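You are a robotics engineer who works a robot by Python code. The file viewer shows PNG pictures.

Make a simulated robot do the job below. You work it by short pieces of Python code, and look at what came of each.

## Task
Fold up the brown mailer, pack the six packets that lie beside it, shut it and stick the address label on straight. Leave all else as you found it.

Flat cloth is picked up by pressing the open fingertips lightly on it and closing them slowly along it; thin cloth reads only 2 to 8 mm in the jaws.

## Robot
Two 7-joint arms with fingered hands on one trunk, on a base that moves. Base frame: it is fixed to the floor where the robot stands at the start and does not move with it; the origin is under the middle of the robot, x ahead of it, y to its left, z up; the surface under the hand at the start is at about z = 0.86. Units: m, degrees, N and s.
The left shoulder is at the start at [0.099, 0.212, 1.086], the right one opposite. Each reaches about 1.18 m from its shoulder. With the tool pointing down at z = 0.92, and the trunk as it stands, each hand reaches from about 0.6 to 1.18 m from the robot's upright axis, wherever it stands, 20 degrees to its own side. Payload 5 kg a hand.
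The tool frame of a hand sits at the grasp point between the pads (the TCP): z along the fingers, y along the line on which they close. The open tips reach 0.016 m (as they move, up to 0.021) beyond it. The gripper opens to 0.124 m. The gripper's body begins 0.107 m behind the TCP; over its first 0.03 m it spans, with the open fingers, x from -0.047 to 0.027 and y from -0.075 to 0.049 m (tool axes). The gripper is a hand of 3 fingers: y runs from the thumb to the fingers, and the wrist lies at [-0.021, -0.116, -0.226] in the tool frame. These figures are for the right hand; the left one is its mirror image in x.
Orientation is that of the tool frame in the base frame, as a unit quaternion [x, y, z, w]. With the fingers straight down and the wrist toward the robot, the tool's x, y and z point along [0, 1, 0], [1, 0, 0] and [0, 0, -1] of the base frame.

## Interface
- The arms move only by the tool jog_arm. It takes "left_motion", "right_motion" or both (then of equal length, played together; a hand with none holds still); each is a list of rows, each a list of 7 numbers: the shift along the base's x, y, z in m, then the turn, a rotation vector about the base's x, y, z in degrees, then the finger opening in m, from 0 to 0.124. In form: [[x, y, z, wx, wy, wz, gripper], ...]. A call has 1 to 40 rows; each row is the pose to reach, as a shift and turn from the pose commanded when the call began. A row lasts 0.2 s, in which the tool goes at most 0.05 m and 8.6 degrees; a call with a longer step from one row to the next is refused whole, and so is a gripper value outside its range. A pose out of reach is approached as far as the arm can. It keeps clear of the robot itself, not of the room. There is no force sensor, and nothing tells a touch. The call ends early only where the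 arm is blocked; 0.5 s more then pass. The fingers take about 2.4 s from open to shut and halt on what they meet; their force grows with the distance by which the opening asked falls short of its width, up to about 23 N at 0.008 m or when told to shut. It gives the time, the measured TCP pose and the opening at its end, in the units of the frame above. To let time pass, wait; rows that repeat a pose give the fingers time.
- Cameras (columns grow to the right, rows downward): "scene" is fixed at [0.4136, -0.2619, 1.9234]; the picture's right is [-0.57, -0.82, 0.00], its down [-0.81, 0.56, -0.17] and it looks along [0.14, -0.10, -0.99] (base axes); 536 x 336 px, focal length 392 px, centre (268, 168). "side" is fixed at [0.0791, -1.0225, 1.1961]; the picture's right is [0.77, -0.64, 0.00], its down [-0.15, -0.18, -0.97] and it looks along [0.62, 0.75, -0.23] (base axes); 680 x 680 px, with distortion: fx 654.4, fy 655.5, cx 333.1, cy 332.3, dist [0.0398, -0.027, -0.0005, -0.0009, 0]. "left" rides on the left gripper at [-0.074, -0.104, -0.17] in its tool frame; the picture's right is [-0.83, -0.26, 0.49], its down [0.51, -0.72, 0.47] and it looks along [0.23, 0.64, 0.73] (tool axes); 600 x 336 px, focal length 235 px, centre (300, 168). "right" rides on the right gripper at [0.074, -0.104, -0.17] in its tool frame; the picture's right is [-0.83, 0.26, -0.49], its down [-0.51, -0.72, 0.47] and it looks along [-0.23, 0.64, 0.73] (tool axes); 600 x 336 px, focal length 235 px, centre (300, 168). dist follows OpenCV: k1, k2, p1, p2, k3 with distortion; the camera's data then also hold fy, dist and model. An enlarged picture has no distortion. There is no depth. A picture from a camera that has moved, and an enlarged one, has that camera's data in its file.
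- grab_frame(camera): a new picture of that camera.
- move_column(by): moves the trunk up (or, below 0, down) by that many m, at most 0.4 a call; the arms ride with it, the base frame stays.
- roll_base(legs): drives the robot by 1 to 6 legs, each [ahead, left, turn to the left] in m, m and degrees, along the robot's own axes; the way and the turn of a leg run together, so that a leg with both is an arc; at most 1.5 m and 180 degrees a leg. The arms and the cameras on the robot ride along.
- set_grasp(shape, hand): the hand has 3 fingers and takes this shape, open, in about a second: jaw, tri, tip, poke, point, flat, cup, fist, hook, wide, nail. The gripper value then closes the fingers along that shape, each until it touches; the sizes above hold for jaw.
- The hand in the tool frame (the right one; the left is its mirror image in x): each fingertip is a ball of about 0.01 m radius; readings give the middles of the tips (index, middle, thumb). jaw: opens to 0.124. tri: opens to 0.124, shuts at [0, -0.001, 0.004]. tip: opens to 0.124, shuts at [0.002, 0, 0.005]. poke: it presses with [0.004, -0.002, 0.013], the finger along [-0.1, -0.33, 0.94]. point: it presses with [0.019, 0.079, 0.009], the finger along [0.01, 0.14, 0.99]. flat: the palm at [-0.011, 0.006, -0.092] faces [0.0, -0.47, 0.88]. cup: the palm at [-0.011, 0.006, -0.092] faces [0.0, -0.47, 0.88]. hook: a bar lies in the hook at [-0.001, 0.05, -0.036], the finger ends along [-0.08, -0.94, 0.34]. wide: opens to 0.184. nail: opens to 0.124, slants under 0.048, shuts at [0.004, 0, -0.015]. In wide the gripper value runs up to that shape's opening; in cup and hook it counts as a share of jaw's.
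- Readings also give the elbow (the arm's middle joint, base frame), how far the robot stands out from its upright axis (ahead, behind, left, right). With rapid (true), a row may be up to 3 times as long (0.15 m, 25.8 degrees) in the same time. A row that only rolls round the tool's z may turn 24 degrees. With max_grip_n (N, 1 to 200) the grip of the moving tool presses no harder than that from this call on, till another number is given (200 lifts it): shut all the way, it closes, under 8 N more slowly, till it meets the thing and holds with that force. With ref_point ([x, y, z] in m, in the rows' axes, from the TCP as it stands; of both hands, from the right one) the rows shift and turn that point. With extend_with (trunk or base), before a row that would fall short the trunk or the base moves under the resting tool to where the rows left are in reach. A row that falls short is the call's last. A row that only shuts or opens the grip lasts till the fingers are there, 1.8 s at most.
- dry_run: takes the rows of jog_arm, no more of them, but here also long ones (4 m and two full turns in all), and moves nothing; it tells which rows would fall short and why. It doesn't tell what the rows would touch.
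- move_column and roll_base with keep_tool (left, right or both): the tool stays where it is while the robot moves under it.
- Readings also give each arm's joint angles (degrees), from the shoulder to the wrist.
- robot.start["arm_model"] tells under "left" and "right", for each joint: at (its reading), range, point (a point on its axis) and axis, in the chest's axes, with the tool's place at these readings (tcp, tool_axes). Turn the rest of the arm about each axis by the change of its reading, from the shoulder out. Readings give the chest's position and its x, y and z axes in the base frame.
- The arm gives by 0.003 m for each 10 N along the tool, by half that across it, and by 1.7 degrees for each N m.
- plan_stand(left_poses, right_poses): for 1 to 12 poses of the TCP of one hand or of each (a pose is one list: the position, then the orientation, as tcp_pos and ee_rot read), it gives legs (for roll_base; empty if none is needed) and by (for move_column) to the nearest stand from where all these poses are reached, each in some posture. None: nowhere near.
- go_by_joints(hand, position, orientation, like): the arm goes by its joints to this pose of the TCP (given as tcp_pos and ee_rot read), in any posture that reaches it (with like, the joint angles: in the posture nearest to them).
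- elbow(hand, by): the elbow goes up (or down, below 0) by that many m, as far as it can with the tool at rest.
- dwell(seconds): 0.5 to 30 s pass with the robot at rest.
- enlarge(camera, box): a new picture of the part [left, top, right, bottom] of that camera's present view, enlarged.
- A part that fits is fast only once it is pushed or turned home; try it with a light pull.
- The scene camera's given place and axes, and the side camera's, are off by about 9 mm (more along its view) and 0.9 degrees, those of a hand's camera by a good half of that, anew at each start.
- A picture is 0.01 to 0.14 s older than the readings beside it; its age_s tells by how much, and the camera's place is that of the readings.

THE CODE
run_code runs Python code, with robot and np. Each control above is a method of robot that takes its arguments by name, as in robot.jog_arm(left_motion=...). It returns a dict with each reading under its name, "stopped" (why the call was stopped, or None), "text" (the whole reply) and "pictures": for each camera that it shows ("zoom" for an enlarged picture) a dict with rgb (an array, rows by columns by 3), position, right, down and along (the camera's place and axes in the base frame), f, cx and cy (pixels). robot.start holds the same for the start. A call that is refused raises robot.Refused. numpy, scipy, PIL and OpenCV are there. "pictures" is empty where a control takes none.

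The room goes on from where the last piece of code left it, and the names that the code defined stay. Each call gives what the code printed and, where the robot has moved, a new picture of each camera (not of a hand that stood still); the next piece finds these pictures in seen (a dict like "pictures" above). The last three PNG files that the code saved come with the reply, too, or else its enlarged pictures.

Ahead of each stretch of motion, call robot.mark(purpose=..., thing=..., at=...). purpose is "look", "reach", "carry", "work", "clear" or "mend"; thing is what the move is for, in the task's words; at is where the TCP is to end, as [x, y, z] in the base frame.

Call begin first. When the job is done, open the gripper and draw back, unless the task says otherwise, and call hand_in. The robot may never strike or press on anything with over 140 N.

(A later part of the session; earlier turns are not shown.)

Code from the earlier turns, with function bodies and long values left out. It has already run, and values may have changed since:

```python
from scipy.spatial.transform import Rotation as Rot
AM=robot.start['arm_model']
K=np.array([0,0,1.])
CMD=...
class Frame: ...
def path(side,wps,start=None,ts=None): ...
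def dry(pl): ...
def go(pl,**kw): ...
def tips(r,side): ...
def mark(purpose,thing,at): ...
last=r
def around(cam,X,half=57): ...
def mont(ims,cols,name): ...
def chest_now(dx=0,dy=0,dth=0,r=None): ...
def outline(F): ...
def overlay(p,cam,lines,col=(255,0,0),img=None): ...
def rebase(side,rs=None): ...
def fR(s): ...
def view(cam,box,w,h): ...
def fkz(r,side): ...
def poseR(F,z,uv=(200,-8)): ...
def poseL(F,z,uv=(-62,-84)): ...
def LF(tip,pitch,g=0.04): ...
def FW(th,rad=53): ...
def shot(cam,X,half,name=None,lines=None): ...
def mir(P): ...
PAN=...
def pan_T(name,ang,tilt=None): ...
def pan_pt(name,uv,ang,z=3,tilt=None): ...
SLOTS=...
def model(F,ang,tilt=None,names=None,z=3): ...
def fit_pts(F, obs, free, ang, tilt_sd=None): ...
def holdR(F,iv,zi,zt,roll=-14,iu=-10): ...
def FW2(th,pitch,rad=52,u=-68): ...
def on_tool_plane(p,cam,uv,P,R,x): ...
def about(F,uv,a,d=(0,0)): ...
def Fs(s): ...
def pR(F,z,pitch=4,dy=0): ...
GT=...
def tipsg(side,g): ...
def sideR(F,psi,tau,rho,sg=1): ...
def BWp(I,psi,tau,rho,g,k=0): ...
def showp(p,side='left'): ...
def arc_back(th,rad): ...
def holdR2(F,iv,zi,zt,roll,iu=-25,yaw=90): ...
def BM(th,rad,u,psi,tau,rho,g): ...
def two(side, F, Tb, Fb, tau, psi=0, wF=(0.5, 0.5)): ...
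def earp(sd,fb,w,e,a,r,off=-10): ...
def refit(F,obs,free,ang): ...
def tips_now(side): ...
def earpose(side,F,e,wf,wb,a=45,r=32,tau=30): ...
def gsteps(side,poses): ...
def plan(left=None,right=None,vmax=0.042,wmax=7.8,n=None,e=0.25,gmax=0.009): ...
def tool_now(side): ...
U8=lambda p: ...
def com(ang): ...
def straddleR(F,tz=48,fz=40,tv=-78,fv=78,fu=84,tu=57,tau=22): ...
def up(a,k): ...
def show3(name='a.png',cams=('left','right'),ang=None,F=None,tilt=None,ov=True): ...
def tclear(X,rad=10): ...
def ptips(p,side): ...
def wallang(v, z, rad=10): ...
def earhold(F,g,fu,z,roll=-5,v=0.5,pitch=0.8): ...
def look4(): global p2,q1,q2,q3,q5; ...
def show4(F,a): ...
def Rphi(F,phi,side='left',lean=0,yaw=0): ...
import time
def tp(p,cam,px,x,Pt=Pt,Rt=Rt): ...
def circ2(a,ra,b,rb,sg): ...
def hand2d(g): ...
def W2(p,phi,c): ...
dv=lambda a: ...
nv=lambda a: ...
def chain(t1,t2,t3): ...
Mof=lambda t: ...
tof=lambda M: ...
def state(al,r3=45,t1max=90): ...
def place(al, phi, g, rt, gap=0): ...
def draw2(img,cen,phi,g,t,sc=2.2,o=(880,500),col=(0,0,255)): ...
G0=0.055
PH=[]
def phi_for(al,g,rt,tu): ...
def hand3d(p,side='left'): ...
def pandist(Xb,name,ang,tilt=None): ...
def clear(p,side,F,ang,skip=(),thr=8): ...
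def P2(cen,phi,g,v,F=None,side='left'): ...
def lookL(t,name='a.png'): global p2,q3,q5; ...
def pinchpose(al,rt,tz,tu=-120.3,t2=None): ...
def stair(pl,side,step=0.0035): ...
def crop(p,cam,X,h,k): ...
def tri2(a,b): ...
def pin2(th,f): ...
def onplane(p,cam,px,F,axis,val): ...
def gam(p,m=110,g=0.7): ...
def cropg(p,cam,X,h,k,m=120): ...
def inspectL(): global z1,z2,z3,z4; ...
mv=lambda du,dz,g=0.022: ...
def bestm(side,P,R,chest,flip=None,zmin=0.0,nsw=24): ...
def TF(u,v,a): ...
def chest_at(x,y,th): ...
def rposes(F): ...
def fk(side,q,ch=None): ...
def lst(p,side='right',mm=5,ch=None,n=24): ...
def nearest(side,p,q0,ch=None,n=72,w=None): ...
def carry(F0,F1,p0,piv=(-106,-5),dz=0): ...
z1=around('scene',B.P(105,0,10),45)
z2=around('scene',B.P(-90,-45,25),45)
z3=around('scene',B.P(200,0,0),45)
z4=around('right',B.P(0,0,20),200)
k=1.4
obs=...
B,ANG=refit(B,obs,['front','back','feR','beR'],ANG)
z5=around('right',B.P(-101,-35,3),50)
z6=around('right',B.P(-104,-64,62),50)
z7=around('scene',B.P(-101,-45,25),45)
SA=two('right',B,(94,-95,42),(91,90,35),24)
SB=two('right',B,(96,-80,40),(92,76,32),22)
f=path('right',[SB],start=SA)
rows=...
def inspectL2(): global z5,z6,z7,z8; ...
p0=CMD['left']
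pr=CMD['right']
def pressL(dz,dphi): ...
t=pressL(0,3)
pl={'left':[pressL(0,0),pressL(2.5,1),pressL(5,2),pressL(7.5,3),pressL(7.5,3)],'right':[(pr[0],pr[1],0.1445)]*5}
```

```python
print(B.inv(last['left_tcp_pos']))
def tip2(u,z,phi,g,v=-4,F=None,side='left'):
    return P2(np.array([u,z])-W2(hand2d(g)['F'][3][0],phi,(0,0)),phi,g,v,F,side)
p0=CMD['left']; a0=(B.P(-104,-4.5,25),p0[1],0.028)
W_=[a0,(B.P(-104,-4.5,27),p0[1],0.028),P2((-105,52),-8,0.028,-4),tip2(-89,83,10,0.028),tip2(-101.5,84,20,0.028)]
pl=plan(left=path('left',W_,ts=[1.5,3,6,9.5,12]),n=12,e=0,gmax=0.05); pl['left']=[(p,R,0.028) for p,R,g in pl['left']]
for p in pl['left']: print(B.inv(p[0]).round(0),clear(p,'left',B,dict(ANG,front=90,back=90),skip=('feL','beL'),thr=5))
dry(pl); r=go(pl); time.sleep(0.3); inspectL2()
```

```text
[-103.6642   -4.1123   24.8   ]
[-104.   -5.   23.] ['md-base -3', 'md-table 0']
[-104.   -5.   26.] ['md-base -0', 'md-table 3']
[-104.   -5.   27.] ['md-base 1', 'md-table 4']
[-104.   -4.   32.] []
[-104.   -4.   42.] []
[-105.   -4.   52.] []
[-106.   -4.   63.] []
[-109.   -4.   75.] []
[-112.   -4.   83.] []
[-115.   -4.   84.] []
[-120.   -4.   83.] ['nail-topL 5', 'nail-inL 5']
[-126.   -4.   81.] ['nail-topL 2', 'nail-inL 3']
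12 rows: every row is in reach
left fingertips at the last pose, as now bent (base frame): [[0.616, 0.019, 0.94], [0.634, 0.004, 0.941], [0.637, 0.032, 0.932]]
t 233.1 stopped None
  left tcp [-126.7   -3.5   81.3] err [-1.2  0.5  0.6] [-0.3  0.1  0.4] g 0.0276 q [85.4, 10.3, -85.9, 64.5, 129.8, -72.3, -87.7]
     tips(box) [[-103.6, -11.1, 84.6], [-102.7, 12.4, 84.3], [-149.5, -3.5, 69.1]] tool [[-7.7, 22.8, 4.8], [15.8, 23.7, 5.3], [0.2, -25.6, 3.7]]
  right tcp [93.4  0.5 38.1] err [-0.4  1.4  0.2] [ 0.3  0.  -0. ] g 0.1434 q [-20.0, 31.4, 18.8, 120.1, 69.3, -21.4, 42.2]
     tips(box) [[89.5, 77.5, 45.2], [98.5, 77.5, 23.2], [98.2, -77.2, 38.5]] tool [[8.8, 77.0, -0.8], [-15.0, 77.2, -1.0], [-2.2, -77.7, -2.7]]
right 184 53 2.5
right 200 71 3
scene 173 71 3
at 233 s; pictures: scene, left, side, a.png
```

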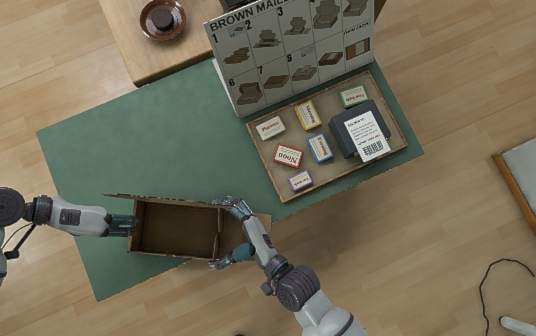

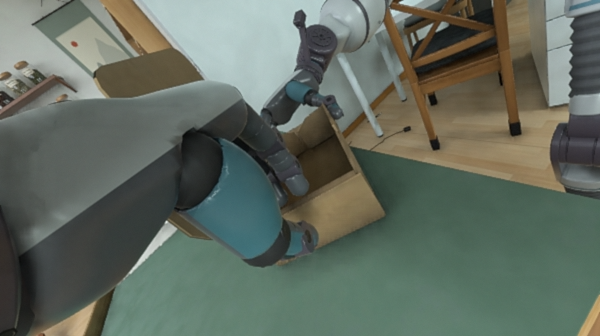

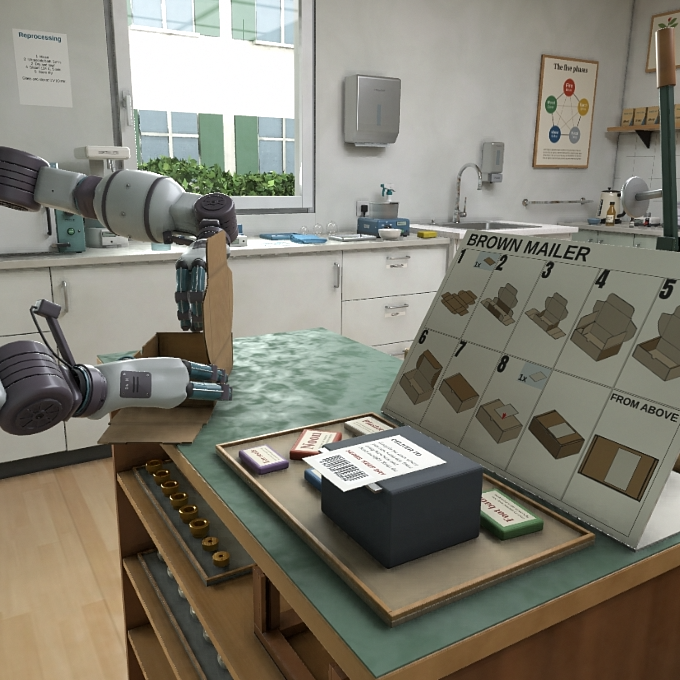

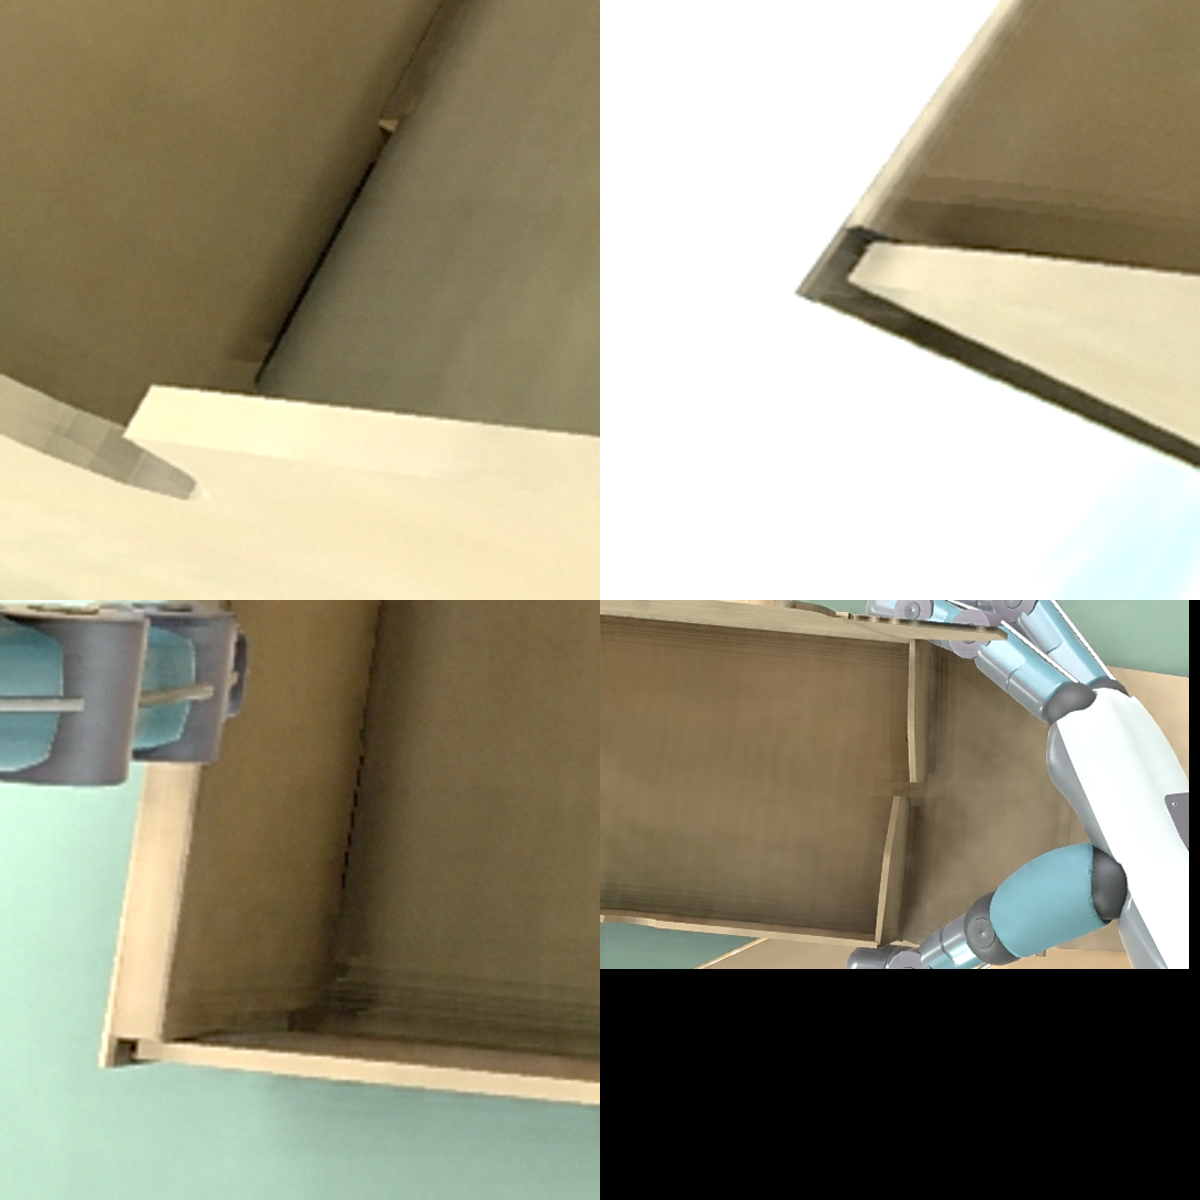

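```python
import linecache
import inspect
for k,v in PAN.items(): print(k,v)
print(SLOTS)
print(GT)
print(last['text'])
inspectL2()
```

```text
base (None, None, None, [(-109.3, -67), (109.3, -67), (109.3, 67), (-109.3, 67)])
front ('base', (0, -67), (-1, 0), [(-106, -67), (-106, -130.7), (-11, -130.7), (-8, -123), (0, -120), (8, -123), (11, -130.7), (106, -130.7), (106, -67)])
back ('base', (0, 67), (1, 0), [(106, 67), (106, 130.7), (-106, 130.7), (-106, 67)])
lid ('back', (0, 130.7), (1, 0), [(98.3, 130.7), (98.3, 261.5), (-98.3, 261.5), (-98.3, 130.7)])
tuck ('lid', (0, 261.5), (1, 0), [(93.3, 261.5), (93.3, 297), (87, 312), (72, 318.3), (-72, 318.3), (-87, 312), (-93.3, 297), (-93.3, 261.5)])
feR ('front', (106, 0), (0, -1), [(106, -128.3), (144, -125.7), (168.7, -112.3), (168.7, -74), (165, -70.5), (106, -70.5)])
beR ('back', (106, 0), (0, -1), [(106, 70.5), (165, 70.5), (168.7, 74), (168.7, 112.3), (144, 125.7), (106, 128.3)])
outR ('base', (109.3, 0), (0, -1), [(109.3, -68.3), (172.8, -68.3), (172.8, 68.3), (109.3, 68.3)])
topR ('outR', (172.8, 0), (0, -1), [(172.8, -64.3), (179.2, -64), (179.2, 64), (172.8, 64.3)])
inR ('topR', (179.2, 0), (0, -1), [(179.2, -64), (241, -61.2), (241, -48), (244, -46), (244, -24), (241, -22), (241, 22), (244, 24), (244, 46), (241, 48), (241, 61.2), (179.2, 64)])
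dustR ('lid', (98.3, 0), (0, -1), [(98.3, 133.5), (112, 137), (126, 148), (140, 166), (152.2, 188.5), (152.2, 235.5), (98.3, 254.5)])
feL ('front', (-106, 0), (0, 1), [(-106, -70.5), (-165, -70.5), (-168.7, -74), (-168.7, -112.3), (-144, -125.7), (-106, -128.3)])
beL ('back', (-106, 0), (0, 1), [(-106, 128.3), (-144, 125.7), (-168.7, 112.3), (-168.7, 74), (-165, 70.5), (-106, 70.5)])
outL ('base', (-109.3, 0), (0, 1), [(-109.3, 68.3), (-172.8, 68.3), (-172.8, -68.3), (-109.3, -68.3)])
topL ('outL', (-172.8, 0), (0, 1), [(-172.8, 64.3), (-179.2, 64), (-179.2, -64), (-172.8, -64.3)])
inL ('topL', (-179.2, 0), (0, 1), [(-179.2, 64), (-241, 61.2), (-241, 48), (-244, 46), (-244, 24), (-241, 22), (-241, -22), (-244, -24), (-244, -46), (-241, -48), (-241, -61.2), (-179.2, -64)])
dustL ('lid', (-98.3, 0), (0, 1), [(-98.3, 254.5), (-152.2, 235.5), (-152.2, 188.5), (-140, 166), (-126, 148), (-112, 137), (-98.3, 133.5)])
[[(100.5, 21.5), (105, 21.5), (105, 49), (100.5, 49), (100.5, 21.5)], [(100.5, -21.5), (105, -21.5), (105, -49), (100.5, -49), (100.5, -21.5)], [(-100.5, 21.5), (-105, 21.5), (-105, 49), (-100.5, 49), (-100.5, 21.5)], [(-100.5, -21.5), (-105, -21.5), (-105, -49), (-100.5, -49), (-100.5, -21.5)]]
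{0.04: [(-8.4, 30, 5.6), (14.9, 29.5, 4.7), (0, -31, 2.8)], 0.124: [(-9, 71.4, 3.7), (16, 71, 4.8), (0, -72, 2)], 0.1: [(-8.4, 60.5, 4.4), (16, 61, 4.6), (0, -60.6, 3.6)], 0.07: [(-8.2, 45, 5.3), (15.5, 45.5, 5), (0, -45.5, 4)], 0.18: [(-8.5, 98.5, -17), (16, 99, -17), (0, -100.5, -17.5)], 0.143: [(-8.5, 80, 0), (16, 81, -0.5), (0, -83, -3)], 0.0: [(-8, 10, 5), (16, 10, 5), (0, -11, 4)]}
clock: 233.1
left_tcp_pos: [0.6312, 0.0231, 0.9396]
left_ee_rot: [0.93, -0.324, -0.059, 0.162]
left_gripper_width: 0.0276
left_shape: wide
left_fingertips: [[-0.0077, 0.0228, 0.0048], [0.0158, 0.0237, 0.0053], [0.0002, -0.0256, 0.0037]]
left_joint angles: [85.4, 10.3, -85.9, 64.5, 129.8, -72.3, -87.7]
left_elbow: [0.485, 0.4932, 1.1813]
right_tcp_pos: [0.4963, -0.1509, 0.8964]
right_ee_rot: [0.746, 0.36, 0.499, -0.253]
right_gripper_width: 0.1434
right_shape: wide
right_fingertips: [[0.0088, 0.077, -0.0008], [-0.015, 0.0772, -0.001], [-0.0022, -0.0777, -0.0027]]
right_joint angles: [-20.0, 31.4, 18.8, 120.1, 69.3, -21.4, 42.2]
right_elbow: [-0.1684, -0.2434, 0.9938]
left joints allow a turn about the tool's z of: [100.0, -60.0]
trunk travel left (down, up): [-0.525, 0.038]
robot x, y, heading: [-0.0009, 0.2271, 0.0]
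stands out: [0.831, 0.26, 0.346, 0.588]
chest position: [0.0154, 0.2291, 1.3479]
chest axes: [[0.9652, 0.0002, -0.2617], [-0.0002, 1.0, 0.0], [0.2617, 0.0001, 0.9652]]
right 184 53 2.5
right 200 71 3
scene 173 71 3
at 233 s; pictures: a.png
```

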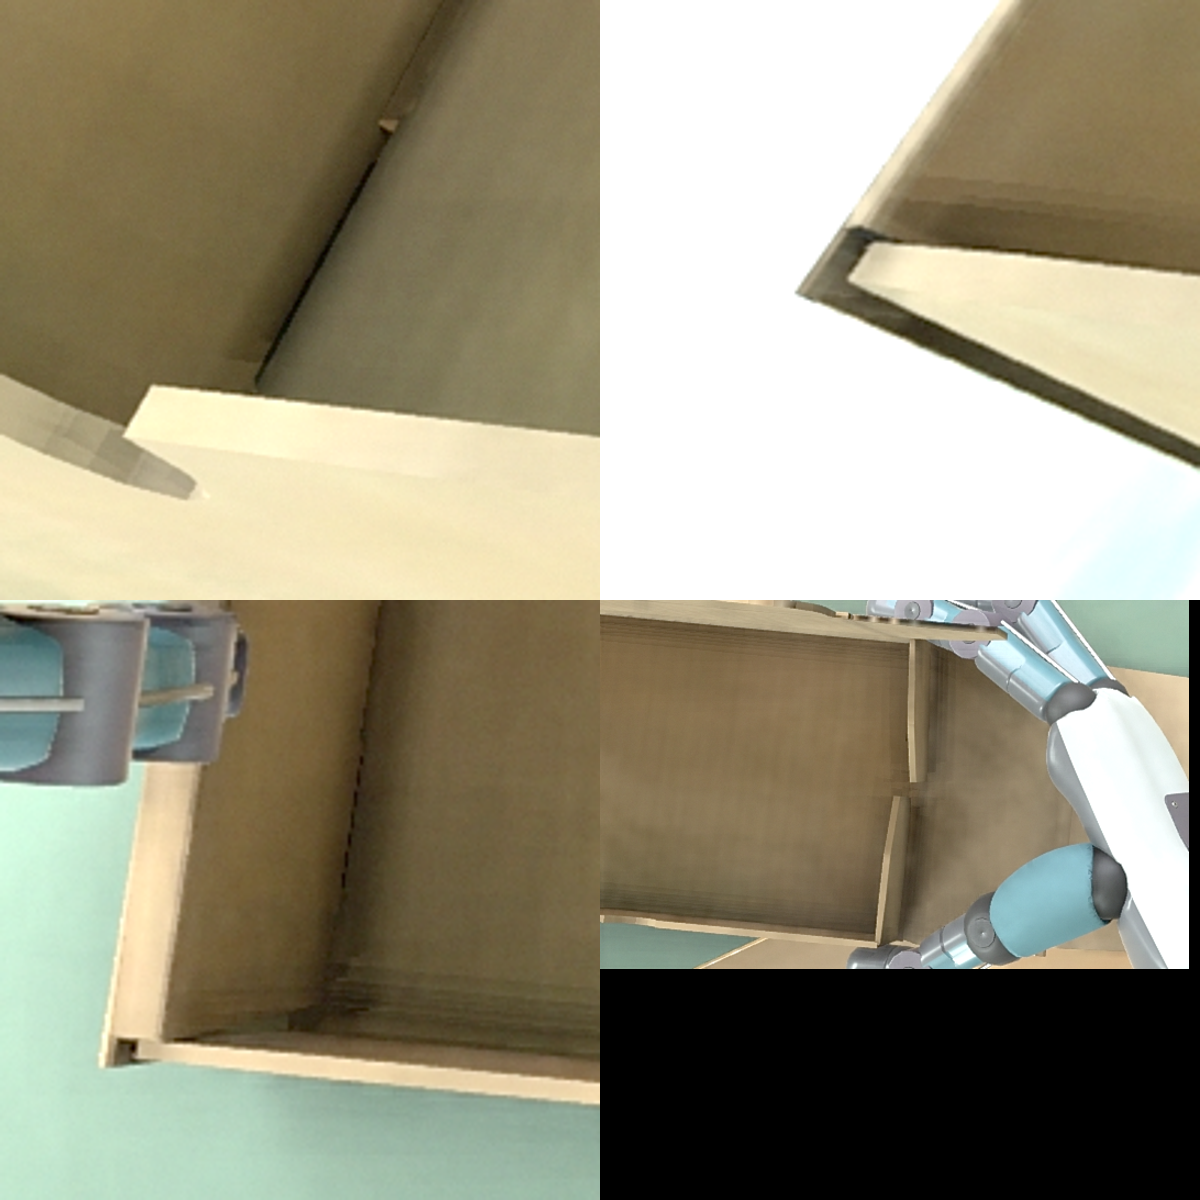

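```python
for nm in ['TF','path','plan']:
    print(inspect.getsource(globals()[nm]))
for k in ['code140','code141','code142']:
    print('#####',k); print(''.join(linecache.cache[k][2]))
ps={c:robot.grab_frame(camera=c)['pictures'][c] for c in ['scene','side','left','right']}
mont([up(overlay(ps['scene'],'scene',[]),1.3),U8(ps['side']),up(U8(ps['left']),1.15),up(U8(ps['right']),1.15)],2,'a.png')
```

```text
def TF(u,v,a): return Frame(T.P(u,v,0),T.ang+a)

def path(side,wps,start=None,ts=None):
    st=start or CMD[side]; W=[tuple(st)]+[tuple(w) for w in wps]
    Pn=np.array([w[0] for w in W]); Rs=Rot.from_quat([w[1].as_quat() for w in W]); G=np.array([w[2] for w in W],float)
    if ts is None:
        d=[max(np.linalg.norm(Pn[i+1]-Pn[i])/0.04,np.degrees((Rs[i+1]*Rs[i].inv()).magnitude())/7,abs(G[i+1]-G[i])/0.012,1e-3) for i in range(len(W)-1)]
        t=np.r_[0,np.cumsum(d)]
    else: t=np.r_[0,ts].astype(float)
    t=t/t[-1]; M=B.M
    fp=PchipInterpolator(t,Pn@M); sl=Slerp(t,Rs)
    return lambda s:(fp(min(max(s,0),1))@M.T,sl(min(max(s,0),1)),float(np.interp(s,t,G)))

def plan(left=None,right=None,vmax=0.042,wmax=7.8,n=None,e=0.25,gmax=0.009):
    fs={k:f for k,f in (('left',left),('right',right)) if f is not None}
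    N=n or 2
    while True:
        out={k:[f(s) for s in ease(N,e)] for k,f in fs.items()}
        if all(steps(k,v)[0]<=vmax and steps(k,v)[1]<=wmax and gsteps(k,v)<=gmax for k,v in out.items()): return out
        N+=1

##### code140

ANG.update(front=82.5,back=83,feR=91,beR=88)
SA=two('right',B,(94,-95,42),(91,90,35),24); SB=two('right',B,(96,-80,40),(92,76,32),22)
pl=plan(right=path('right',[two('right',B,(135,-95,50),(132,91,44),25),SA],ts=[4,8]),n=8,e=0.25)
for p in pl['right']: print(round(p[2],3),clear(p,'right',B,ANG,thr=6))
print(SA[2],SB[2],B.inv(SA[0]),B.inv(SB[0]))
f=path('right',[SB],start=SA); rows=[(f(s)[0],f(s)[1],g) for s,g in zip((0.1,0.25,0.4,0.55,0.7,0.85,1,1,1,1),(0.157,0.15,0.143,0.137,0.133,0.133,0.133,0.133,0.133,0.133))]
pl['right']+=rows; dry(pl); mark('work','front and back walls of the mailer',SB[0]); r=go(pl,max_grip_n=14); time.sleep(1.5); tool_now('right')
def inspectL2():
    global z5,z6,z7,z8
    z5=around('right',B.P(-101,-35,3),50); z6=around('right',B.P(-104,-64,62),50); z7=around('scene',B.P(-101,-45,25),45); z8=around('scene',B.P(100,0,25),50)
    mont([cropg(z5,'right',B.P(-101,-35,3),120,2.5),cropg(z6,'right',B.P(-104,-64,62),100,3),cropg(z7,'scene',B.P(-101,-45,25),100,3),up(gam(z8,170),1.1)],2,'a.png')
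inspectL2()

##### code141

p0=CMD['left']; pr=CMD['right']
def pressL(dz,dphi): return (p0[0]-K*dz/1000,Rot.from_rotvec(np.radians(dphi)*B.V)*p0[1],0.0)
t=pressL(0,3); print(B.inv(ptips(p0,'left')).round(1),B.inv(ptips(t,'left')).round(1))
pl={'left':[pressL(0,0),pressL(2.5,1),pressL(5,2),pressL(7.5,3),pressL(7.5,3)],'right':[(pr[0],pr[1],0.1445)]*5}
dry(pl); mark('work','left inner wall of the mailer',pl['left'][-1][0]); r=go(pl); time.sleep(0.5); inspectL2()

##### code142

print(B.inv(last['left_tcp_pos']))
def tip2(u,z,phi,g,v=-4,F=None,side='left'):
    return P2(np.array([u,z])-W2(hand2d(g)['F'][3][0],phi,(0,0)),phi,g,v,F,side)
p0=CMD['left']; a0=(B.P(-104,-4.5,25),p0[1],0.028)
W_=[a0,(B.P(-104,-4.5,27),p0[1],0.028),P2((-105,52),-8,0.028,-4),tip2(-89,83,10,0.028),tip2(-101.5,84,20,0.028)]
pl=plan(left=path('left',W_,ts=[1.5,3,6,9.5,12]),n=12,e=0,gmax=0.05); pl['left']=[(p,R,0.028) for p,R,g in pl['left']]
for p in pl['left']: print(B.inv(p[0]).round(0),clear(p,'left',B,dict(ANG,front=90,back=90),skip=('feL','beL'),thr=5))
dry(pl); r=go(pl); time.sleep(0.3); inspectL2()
at 233 s; pictures: a.png
```

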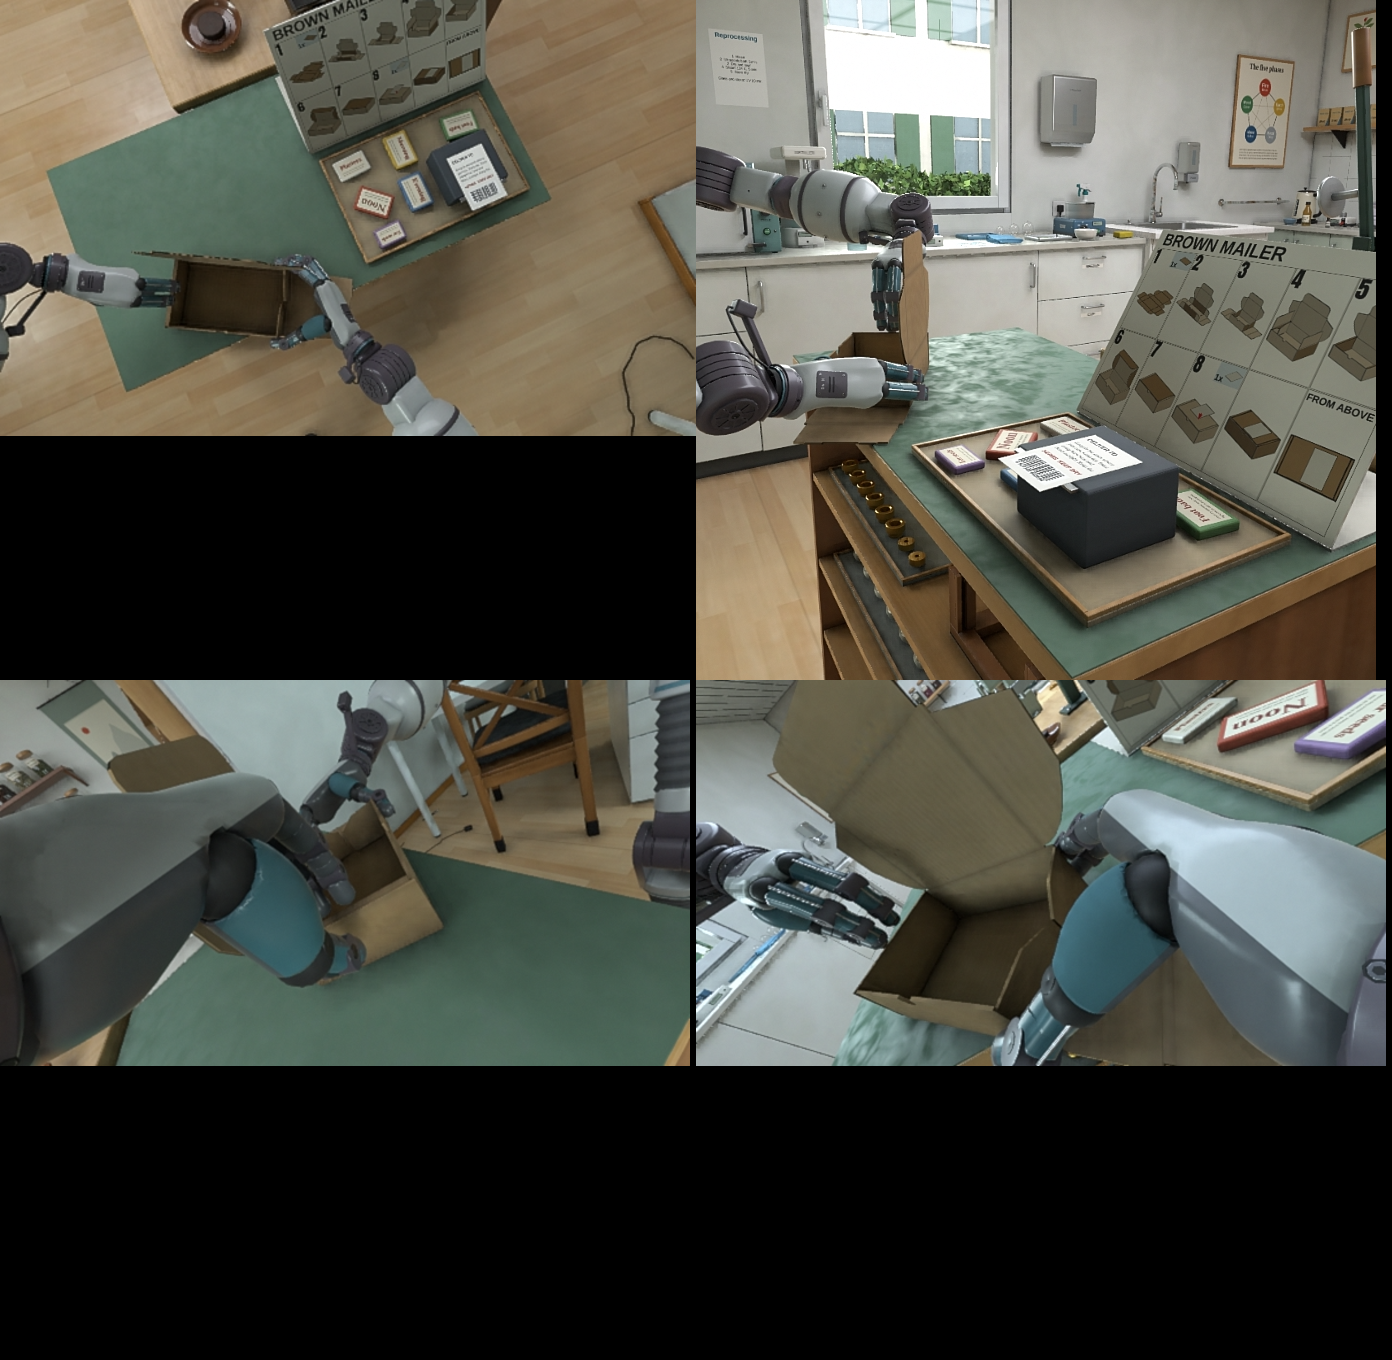

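```python
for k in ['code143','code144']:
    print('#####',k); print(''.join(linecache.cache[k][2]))
B0=B
B1=Frame(B.P(-2,1.3,0),B.ang)
A1=dict(ANG,front=90,back=90)
z1=around('scene',B.P(-101,0,50),55); z2=around('scene',B.P(100,0,40),55); z3=around('right',B.P(-101,0,45),90)
names=['base','front','back','outL','topL','inL','feR','beR']
mont([overlay(z1,'scene',model(B1,A1,names=names),img=gam(z1,170)),overlay(z2,'scene',model(B1,A1,names=names),img=gam(z2,170)),overlay(z3,'right',model(B1,A1,names=names),img=gam(z3,170)),gam(z1,170)],2,'a.png')
print(U8(z1).shape,U8(z3).shape)
```

```text
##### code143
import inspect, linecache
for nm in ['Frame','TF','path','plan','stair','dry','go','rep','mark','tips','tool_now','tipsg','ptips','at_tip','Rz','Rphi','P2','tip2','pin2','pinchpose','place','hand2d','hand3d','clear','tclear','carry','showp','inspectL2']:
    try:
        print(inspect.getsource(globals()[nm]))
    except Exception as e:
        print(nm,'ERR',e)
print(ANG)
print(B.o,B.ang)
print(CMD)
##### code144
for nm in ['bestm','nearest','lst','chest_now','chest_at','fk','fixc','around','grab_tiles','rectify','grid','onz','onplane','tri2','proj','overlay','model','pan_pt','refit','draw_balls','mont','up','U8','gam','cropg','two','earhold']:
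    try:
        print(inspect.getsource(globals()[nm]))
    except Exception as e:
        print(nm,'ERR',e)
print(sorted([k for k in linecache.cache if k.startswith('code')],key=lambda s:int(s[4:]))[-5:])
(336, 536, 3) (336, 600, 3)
at 233 s; pictures: a.png
```

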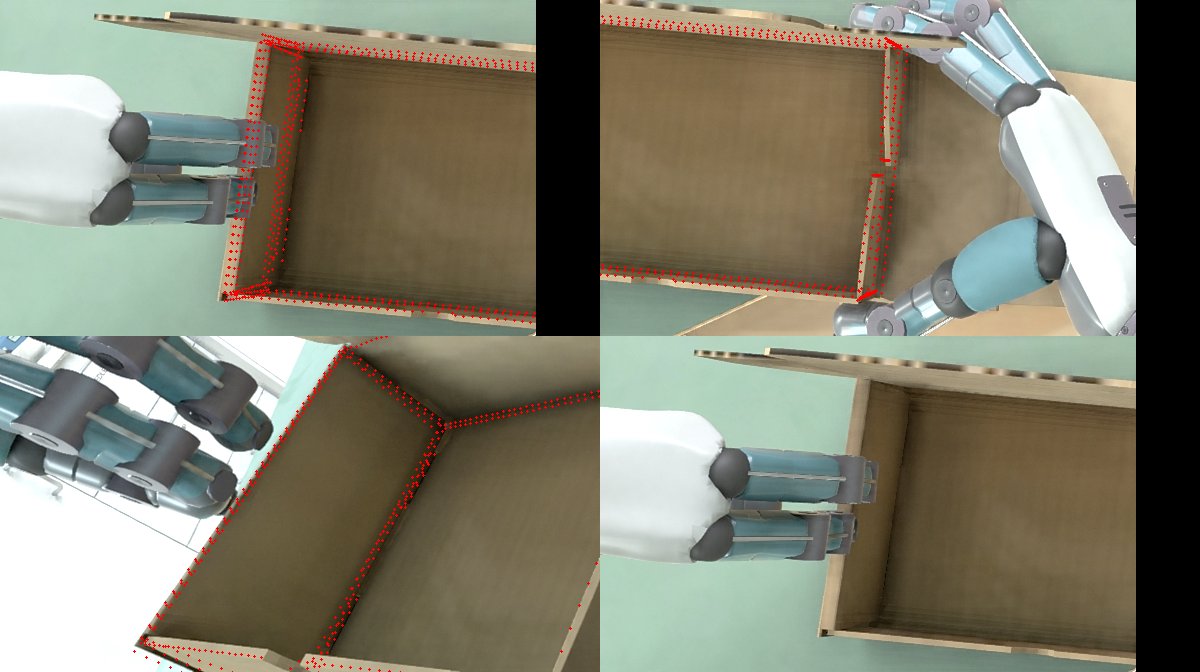

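```python
B=B1; ANG.update(front=90,back=90)
W_=[tip2(-102.5,79,20,0.028),tip2(-102,74,20,0.028),tip2(-101.5,70,20,0.028),tip2(-101,66,20,0.028)]
pl={'left':W_}
dry(pl); mark('work','left inner wall of the mailer',W_[-1][0]); r=go(pl); print(r['text'][:300]); time.sleep(0.3); inspectL2()
```

```text
4 rows: every row is in reach
left fingertips at the last pose, as now bent (base frame): [[0.611, 0.01, 0.924], [0.63, -0.005, 0.924], [0.646, 0.041, 0.909]]
t 234.4 stopped None
  left tcp [-124.7   -2.8   72.8] err [ 0.3  1.2 10.1] [ 0.6 -1.2  0.2] g 0.0288 q [84.1, 9.7, -84.9, 62.7, 129.9, -72.9, -89.5]
     tips(box) [[-101.7, -10.4, 76.5], [-101.0, 12.9, 78.7], [-147.2, -2.5, 60.1]] tool [[-7.7, 22.8, 4.8], [15.6, 24.3, 3.2], [0.2, -25.6, 3.7]]
  right tcp [96.6 -2.2 37.4] err [ 0.8  0.1 -0.5] [ 0.2 -0.   0. ] g 0.1429 q [-20.1, 31.5, 18.7, 119.8, 69.4, -21.4, 42.1]
     tips(box) [[91.6, 73.9, 44.3], [100.5, 74.6, 21.7], [102.1, -79.8, 37.9]] tool [[9.2, 76.0, 0.2], [-15.1, 77.0, 0.4], [-2.5, -77.7, -3.3]]
clock: 234.4
left_tcp_pos: [0.6328, 0.0218, 0.9311]
left_ee_rot: [0.928, -0.326, -0.056, 0.175]
left_gripper_width: 0.0288
left_shape: wide
left_fingertips: [[-0.0077, 0.0228, 0.0048], [0.0156, 0.0243, 0.0032], [0.0002, -0.0256, 0.0037]]
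left_joint angles: [84.1, 9.7, -84.9, 62.7, 129.9, -72.9, -89.
right 182 53 2.5
right 202 73 3
scene 169 74 3
at 234 s; pictures: scene, left, side, a.png
```

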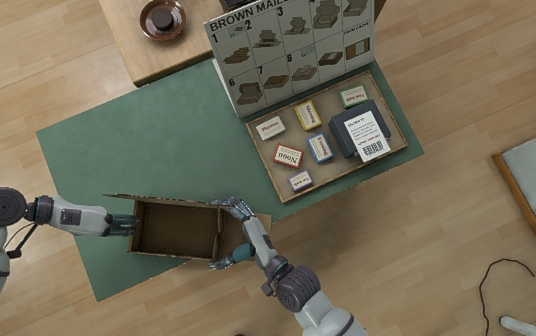

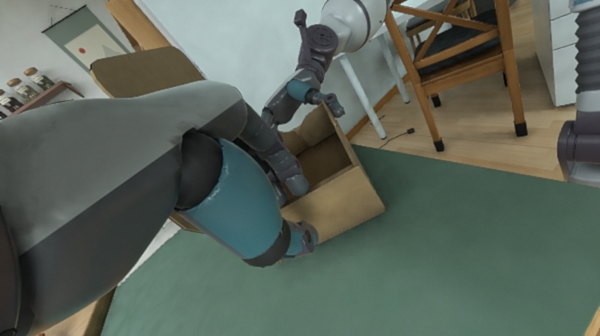

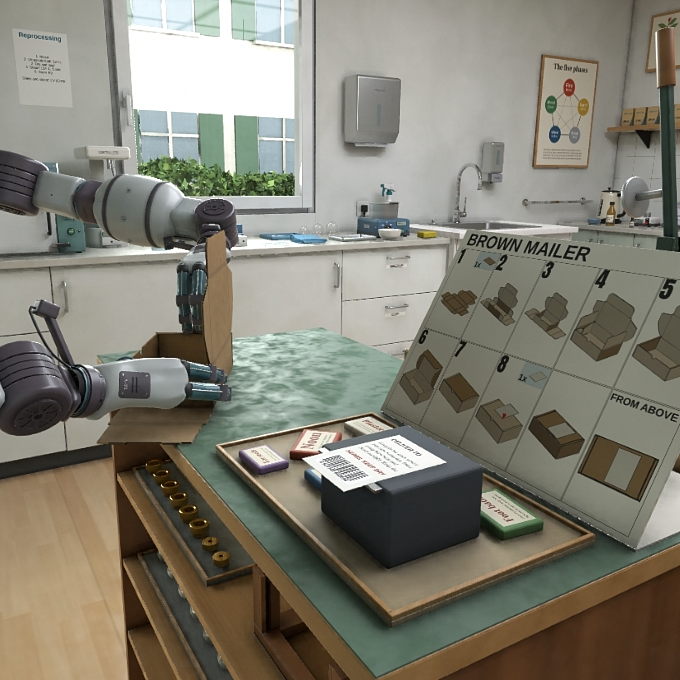

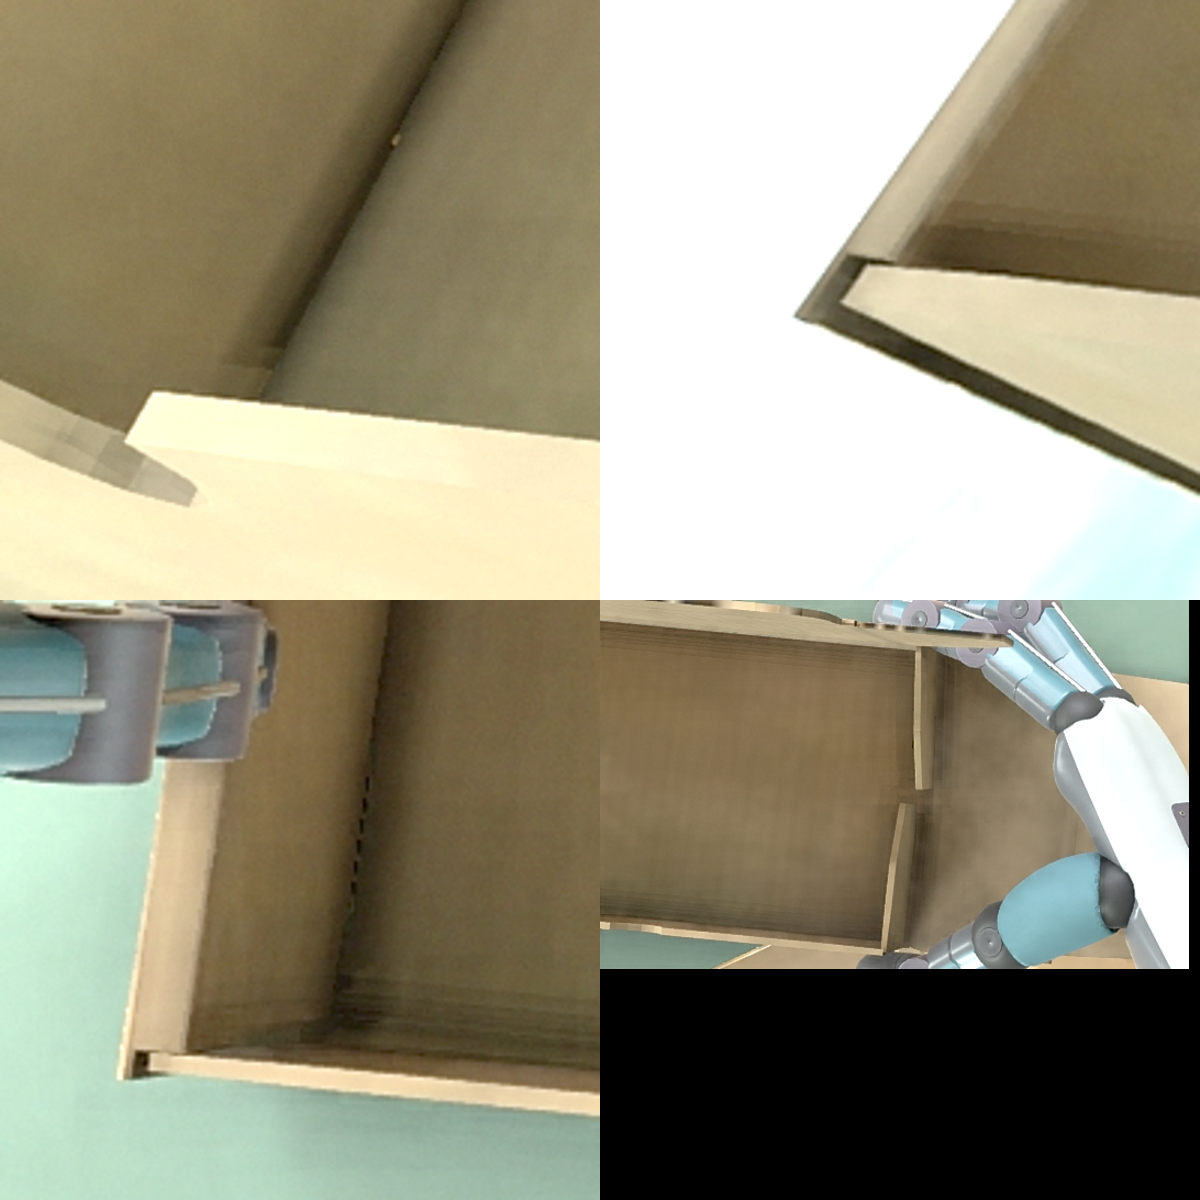

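```python
print(r['text'][-700:])
ANG.update(outL=90,topL=90,inL=90)
ks=sorted([k for k in linecache.cache if k.startswith('code')],key=lambda s:int(s[4:]))
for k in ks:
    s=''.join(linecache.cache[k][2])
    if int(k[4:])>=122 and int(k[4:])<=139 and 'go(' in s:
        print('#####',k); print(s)
```

```text
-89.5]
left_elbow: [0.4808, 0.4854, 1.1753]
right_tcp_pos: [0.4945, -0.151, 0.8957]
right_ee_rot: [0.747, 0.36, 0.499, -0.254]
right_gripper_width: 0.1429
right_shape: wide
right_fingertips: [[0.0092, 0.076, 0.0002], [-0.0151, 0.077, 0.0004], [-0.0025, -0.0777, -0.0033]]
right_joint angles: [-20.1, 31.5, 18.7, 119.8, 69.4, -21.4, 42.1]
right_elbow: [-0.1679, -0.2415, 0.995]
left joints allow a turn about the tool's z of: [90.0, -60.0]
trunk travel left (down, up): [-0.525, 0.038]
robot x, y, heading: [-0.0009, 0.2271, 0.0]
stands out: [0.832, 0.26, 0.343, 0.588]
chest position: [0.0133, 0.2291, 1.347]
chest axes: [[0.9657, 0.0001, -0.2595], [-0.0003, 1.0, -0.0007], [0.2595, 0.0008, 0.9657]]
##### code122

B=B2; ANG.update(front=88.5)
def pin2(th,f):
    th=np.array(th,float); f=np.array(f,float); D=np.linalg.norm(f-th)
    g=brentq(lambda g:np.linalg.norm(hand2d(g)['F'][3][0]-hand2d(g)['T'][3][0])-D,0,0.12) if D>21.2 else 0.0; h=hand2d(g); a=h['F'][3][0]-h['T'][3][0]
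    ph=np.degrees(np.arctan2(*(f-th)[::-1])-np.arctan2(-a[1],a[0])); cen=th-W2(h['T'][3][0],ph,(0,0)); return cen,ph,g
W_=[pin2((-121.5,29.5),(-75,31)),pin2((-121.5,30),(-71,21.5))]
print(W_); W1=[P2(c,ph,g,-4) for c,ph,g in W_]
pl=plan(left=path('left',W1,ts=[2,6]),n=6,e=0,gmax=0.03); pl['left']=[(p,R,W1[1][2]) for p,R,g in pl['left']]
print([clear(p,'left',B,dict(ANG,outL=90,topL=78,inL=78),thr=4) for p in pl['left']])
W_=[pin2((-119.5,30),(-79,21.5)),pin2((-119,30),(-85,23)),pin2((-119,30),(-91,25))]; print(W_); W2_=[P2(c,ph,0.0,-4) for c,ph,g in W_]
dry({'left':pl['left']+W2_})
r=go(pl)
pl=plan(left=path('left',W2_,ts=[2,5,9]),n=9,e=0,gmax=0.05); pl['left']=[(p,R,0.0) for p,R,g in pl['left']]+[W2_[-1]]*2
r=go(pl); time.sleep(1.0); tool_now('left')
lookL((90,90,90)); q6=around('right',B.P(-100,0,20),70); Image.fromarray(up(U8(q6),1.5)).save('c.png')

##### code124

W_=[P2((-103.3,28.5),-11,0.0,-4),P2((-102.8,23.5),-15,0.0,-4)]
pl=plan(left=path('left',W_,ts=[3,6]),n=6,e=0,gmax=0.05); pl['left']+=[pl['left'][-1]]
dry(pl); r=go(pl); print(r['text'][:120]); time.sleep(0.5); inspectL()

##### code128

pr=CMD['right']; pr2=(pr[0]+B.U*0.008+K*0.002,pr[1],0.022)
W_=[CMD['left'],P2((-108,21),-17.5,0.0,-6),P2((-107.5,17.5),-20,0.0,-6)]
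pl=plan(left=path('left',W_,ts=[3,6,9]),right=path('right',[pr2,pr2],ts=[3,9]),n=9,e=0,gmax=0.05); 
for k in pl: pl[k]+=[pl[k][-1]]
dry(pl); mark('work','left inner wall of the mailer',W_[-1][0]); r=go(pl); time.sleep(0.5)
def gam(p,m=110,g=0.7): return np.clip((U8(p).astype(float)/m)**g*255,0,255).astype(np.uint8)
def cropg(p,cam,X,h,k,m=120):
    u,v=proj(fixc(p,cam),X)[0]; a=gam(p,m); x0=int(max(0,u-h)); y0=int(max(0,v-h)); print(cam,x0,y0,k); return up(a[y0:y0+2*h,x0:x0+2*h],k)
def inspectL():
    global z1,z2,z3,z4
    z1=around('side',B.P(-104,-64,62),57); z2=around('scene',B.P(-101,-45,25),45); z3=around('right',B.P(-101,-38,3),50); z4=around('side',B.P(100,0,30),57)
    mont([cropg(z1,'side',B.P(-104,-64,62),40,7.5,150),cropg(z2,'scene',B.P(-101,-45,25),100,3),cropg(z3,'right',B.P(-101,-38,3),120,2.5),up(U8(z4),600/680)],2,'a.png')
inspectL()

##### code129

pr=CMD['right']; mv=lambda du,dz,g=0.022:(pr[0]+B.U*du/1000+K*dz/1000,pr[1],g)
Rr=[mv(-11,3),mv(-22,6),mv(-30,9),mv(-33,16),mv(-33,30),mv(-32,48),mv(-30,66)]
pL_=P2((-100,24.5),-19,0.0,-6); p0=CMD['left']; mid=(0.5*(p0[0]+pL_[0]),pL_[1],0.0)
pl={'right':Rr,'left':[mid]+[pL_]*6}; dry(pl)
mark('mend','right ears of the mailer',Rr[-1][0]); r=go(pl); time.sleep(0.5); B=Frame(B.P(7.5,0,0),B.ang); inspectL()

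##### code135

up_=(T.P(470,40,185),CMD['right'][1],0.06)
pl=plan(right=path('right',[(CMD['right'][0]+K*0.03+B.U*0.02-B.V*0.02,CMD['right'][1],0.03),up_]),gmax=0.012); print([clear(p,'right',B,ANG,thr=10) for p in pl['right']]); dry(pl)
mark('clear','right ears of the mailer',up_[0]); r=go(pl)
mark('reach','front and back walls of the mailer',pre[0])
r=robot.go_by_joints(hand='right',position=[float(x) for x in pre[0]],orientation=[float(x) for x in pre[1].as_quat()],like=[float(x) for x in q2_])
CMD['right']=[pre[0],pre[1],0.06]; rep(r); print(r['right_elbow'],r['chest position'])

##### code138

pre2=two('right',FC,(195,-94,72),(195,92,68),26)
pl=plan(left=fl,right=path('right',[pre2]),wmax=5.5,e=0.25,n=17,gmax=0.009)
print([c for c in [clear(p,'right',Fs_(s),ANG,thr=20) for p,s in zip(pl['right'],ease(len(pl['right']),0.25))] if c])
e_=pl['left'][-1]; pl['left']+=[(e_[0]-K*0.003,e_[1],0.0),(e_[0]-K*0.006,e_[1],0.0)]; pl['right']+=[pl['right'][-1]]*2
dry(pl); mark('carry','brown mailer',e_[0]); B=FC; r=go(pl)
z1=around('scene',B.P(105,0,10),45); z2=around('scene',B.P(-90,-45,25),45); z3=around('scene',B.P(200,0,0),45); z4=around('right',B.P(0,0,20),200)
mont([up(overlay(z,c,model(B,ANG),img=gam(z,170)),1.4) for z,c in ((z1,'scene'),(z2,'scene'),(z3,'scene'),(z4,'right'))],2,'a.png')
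at 234 s; pictures: none, as the robot has not moved
```

```python
print(G0); print(PH)
B=Frame(B.P(1.2,0.3,0),B.ang)
def arcR(F,vs=None):
    A=[]
    c0,_=place(0,74,G0,10,gap=5); A.append((-1,P2(c0,74,G0,vs[0],F,'right'),(0,0,0)))
    for (al,rt),v in zip(((0,10),(20,11),(40,17),(60,28),(80,38),(100,43),(115,45)),vs):
        ph=74 if al<110 else 72; cen,t=place(al,ph,G0,rt); A.append((al,P2(cen,ph,G0,v,F,'right'),t))
    for al,ph,g,cen,t in PH[7:]: A.append((al,P2(cen+[-1.5,0],ph,g,-4,F,'right'),t))
    return A
AR=arcR(B,(-30,-28,-22,-16,-11,-8,-6))
ch=chest_now(); q=np.array(last['right_joint angles'])
for al,p,t in AR:
    s=nearest('right',p,q,ch); b=bestm('right',p[0],p[1],ch,False)
    print(al,B.inv(p[0]).round(0),None if s is None else (int(s[0]),s[1].round(0).tolist(),s[2].round(2)),int(b[0]),clear(p,'right',B,dict(ANG,outR=t[0],topR=t[1],inR=t[2]),thr=12))
    if s is not None: q=s[1]
print(AM['right']['range'])
```

```text
0.055
[(0, 74, 0.055, array([-206.5023,  -81.3531]), (0, 0, 0)), (20, 74, 0.055, array([-218.1011,  -39.2887]), (np.float64(15.910835792662642), np.float64(2.7112622945949187), 1.3779019127424412)), (40, 74, 0.055, array([-217.6075,   -0.5916]), (np.float64(26.560197857431213), np.float64(7.6925681976354685), 5.7472339449331376)), (60, 74, 0.055, array([-204.5191,   35.0844]), (np.float64(39.98743989939693), np.float64(11.188497557277508), 8.824062543326296)), (80, 74, 0.055, array([-181.5137,   62.1619]), (np.float64(54.682966787746984), np.float64(14.005129864332588), 11.31190334792084)), (100, 74, 0.055, array([-153.9136,   78.3218]), (np.float64(68.96300459878731), np.float64(17.03650222948069), 14.000493171732021)), (115, 74, 0.055, array([-130.113 ,   82.8058]), (np.float64(79.27795921128468), np.float64(19.51405736119817), 16.20798342751718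)), (135, np.float64(62.0), 0.055, array([-107.8676,   82.8802]), (90, np.float64(24.403545357348378), 20.596454642651633)), (155, np.float64(50.0), 0.055, array([-100.1139,   77.284 ]), (90, np.float64(37.04930668705643), 27.95069331294355)), (175, np.float64(40.0), 0.055, array([-94.9596,  67.8053]), (90, np.float64(49.093732062801465), 35.90626793719856)), (190, np.float64(36.0), 0.055, array([-93.4981,  57.4045]), (90, np.float64(56.28531077005859), 43.71468922994154)), (210, np.float64(26.0), 0.046, array([-93.0012,  49.0394]), (90, np.float64(65.49460659097016), 54.50539340902978)), (230, np.float64(14.0), 0.036, array([-94.5179,  41.0608]), (90, np.float64(74.20974787536113), 65.79025212463887)), (250, np.float64(8.0), 0.023, array([-99.2645,  30.3929]), (90, np.float64(82.38153399600728), 77.6184660039927)), (262, np.float64(3.0), 0.014, array([-102.7941,   26.4929]), (90, np.float64(87.0171315623908), 84.98286843760926))]
-1 [205. -30. -86.] (30, [-6.0, 46.0, -6.0, 70.0, -4.0, 85.0, 45.0], array([-0.05, -0.32,  1.01])) 30 ['ix-inR 5', 'md-table 9']
0 [205. -30. -81.] (30, [-6.0, 46.0, -6.0, 71.0, -4.0, 84.0, 45.0], array([-0.05, -0.33,  1.02])) 31 ['ix-inR 0', 'md-table 9']
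20 [213. -28. -41.] (33, [-11.0, 50.0, -4.0, 77.0, -0.0, 81.0, 45.0], array([-0.07, -0.35,  1.05])) 33 ['ix-inR 0', 'md-table 12']
40 [212. -22.  -5.] (36, [-14.0, 54.0, -2.0, 82.0, 4.0, 79.0, 45.0], array([-0.08, -0.37,  1.08])) 36 ['md-inR -0']
60 [202. -16.  31.] (39, [-17.0, 54.0, 3.0, 87.0, 3.0, 75.0, 47.0], array([-0.08, -0.37,  1.09])) 40 ['md-inR 0']
80 [181. -11.  60.] (44, [-18.0, 54.0, 6.0, 91.0, 3.0, 71.0, 49.0], array([-0.09, -0.37,  1.09])) 44 ['nail-inR -0']
100 [154.  -8.  77.] (47, [-16.0, 54.0, 6.0, 94.0, 2.0, 67.0, 51.0], array([-0.08, -0.37,  1.08])) 47 ['nail-inR -1']
115 [131.  -6.  83.] (47, [-15.0, 56.0, 4.0, 97.0, 3.0, 63.0, 50.0], array([-0.07, -0.38,  1.09])) 47 ['nail-outR 6', 'nail-inR -0']
135 [109.  -4.  83.] (42, [-17.0, 60.0, 5.0, 102.0, -1.0, 52.0, 53.0], array([-0.06, -0.4 ,  1.13])) 42 ['nail-feR 4', 'th-beR 7', 'nail-outR -0', 'nail-inR 1']
155 [102.  -4.  77.] (37, [-22.0, 69.0, 7.0, 107.0, -3.0, 41.0, 56.0], array([-0.04, -0.43,  1.18])) 37 ['nail-feR 4', 'th-beR 7', 'nail-outR -1', 'nail-inR 0']
175 [96. -4. 68.] (33, [-26.0, 76.0, 8.0, 110.0, -4.0, 32.0, 60.0], array([-0.01, -0.45,  1.24])) 33 ['nail-feR 5', 'th-beR 7', 'nail-outR 0', 'nail-inR -0']
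190 [95. -4. 57.] (32, [-25.0, 77.0, 7.0, 111.0, -10.0, 29.0, 65.0], array([-0.  , -0.45,  1.24])) 32 ['nail-feR 5', 'th-beR 7', 'nail-outR 1', 'nail-inR -1']
210 [95. -4. 49.] (30, [-30.0, 85.0, 10.0, 114.0, -16.0, 22.0, 75.0], array([ 0.03, -0.46,  1.29])) 30 ['nail-feR 6', 'th-beR 7', 'nail-outR 2', 'nail-inR -1']
230 [96. -4. 41.] (27, [-25.0, 99.0, -0.0, 116.0, -20.0, 13.0, 85.0], array([ 0.11, -0.46,  1.37])) 27 ['nail-feR 7', 'th-beR 7', 'nail-outR 3', 'nail-inR -1']
250 [101.  -4.  30.] (27, [-29.0, 104.0, 1.0, 117.0, -26.0, 10.0, 95.0], array([ 0.14, -0.45,  1.4 ])) 27 ['nail-base 11', 'th-feR 7', 'th-beR 6', 'th-outR 2', 'ix-inR -1']
262 [104.  -4.  26.] (26, [-30.0, 110.0, 0.0, 117.0, -30.0, 8.0, 103.0], array([ 0.18, -0.43,  1.43])) 26 ['nail-base 7', 'th-feR 6', 'th-beR 6', 'th-outR 2', 'md-inR -1', 'nail-table 10']
[[-66.0, 170.0], [-23.0, 147.0], [-147.0, 147.0], [2.0, 144.0], [-164.0, 164.0], [-115.0, 115.0], [-172.0, 172.0]]
at 234 s; pictures: none, as the robot has not moved
```

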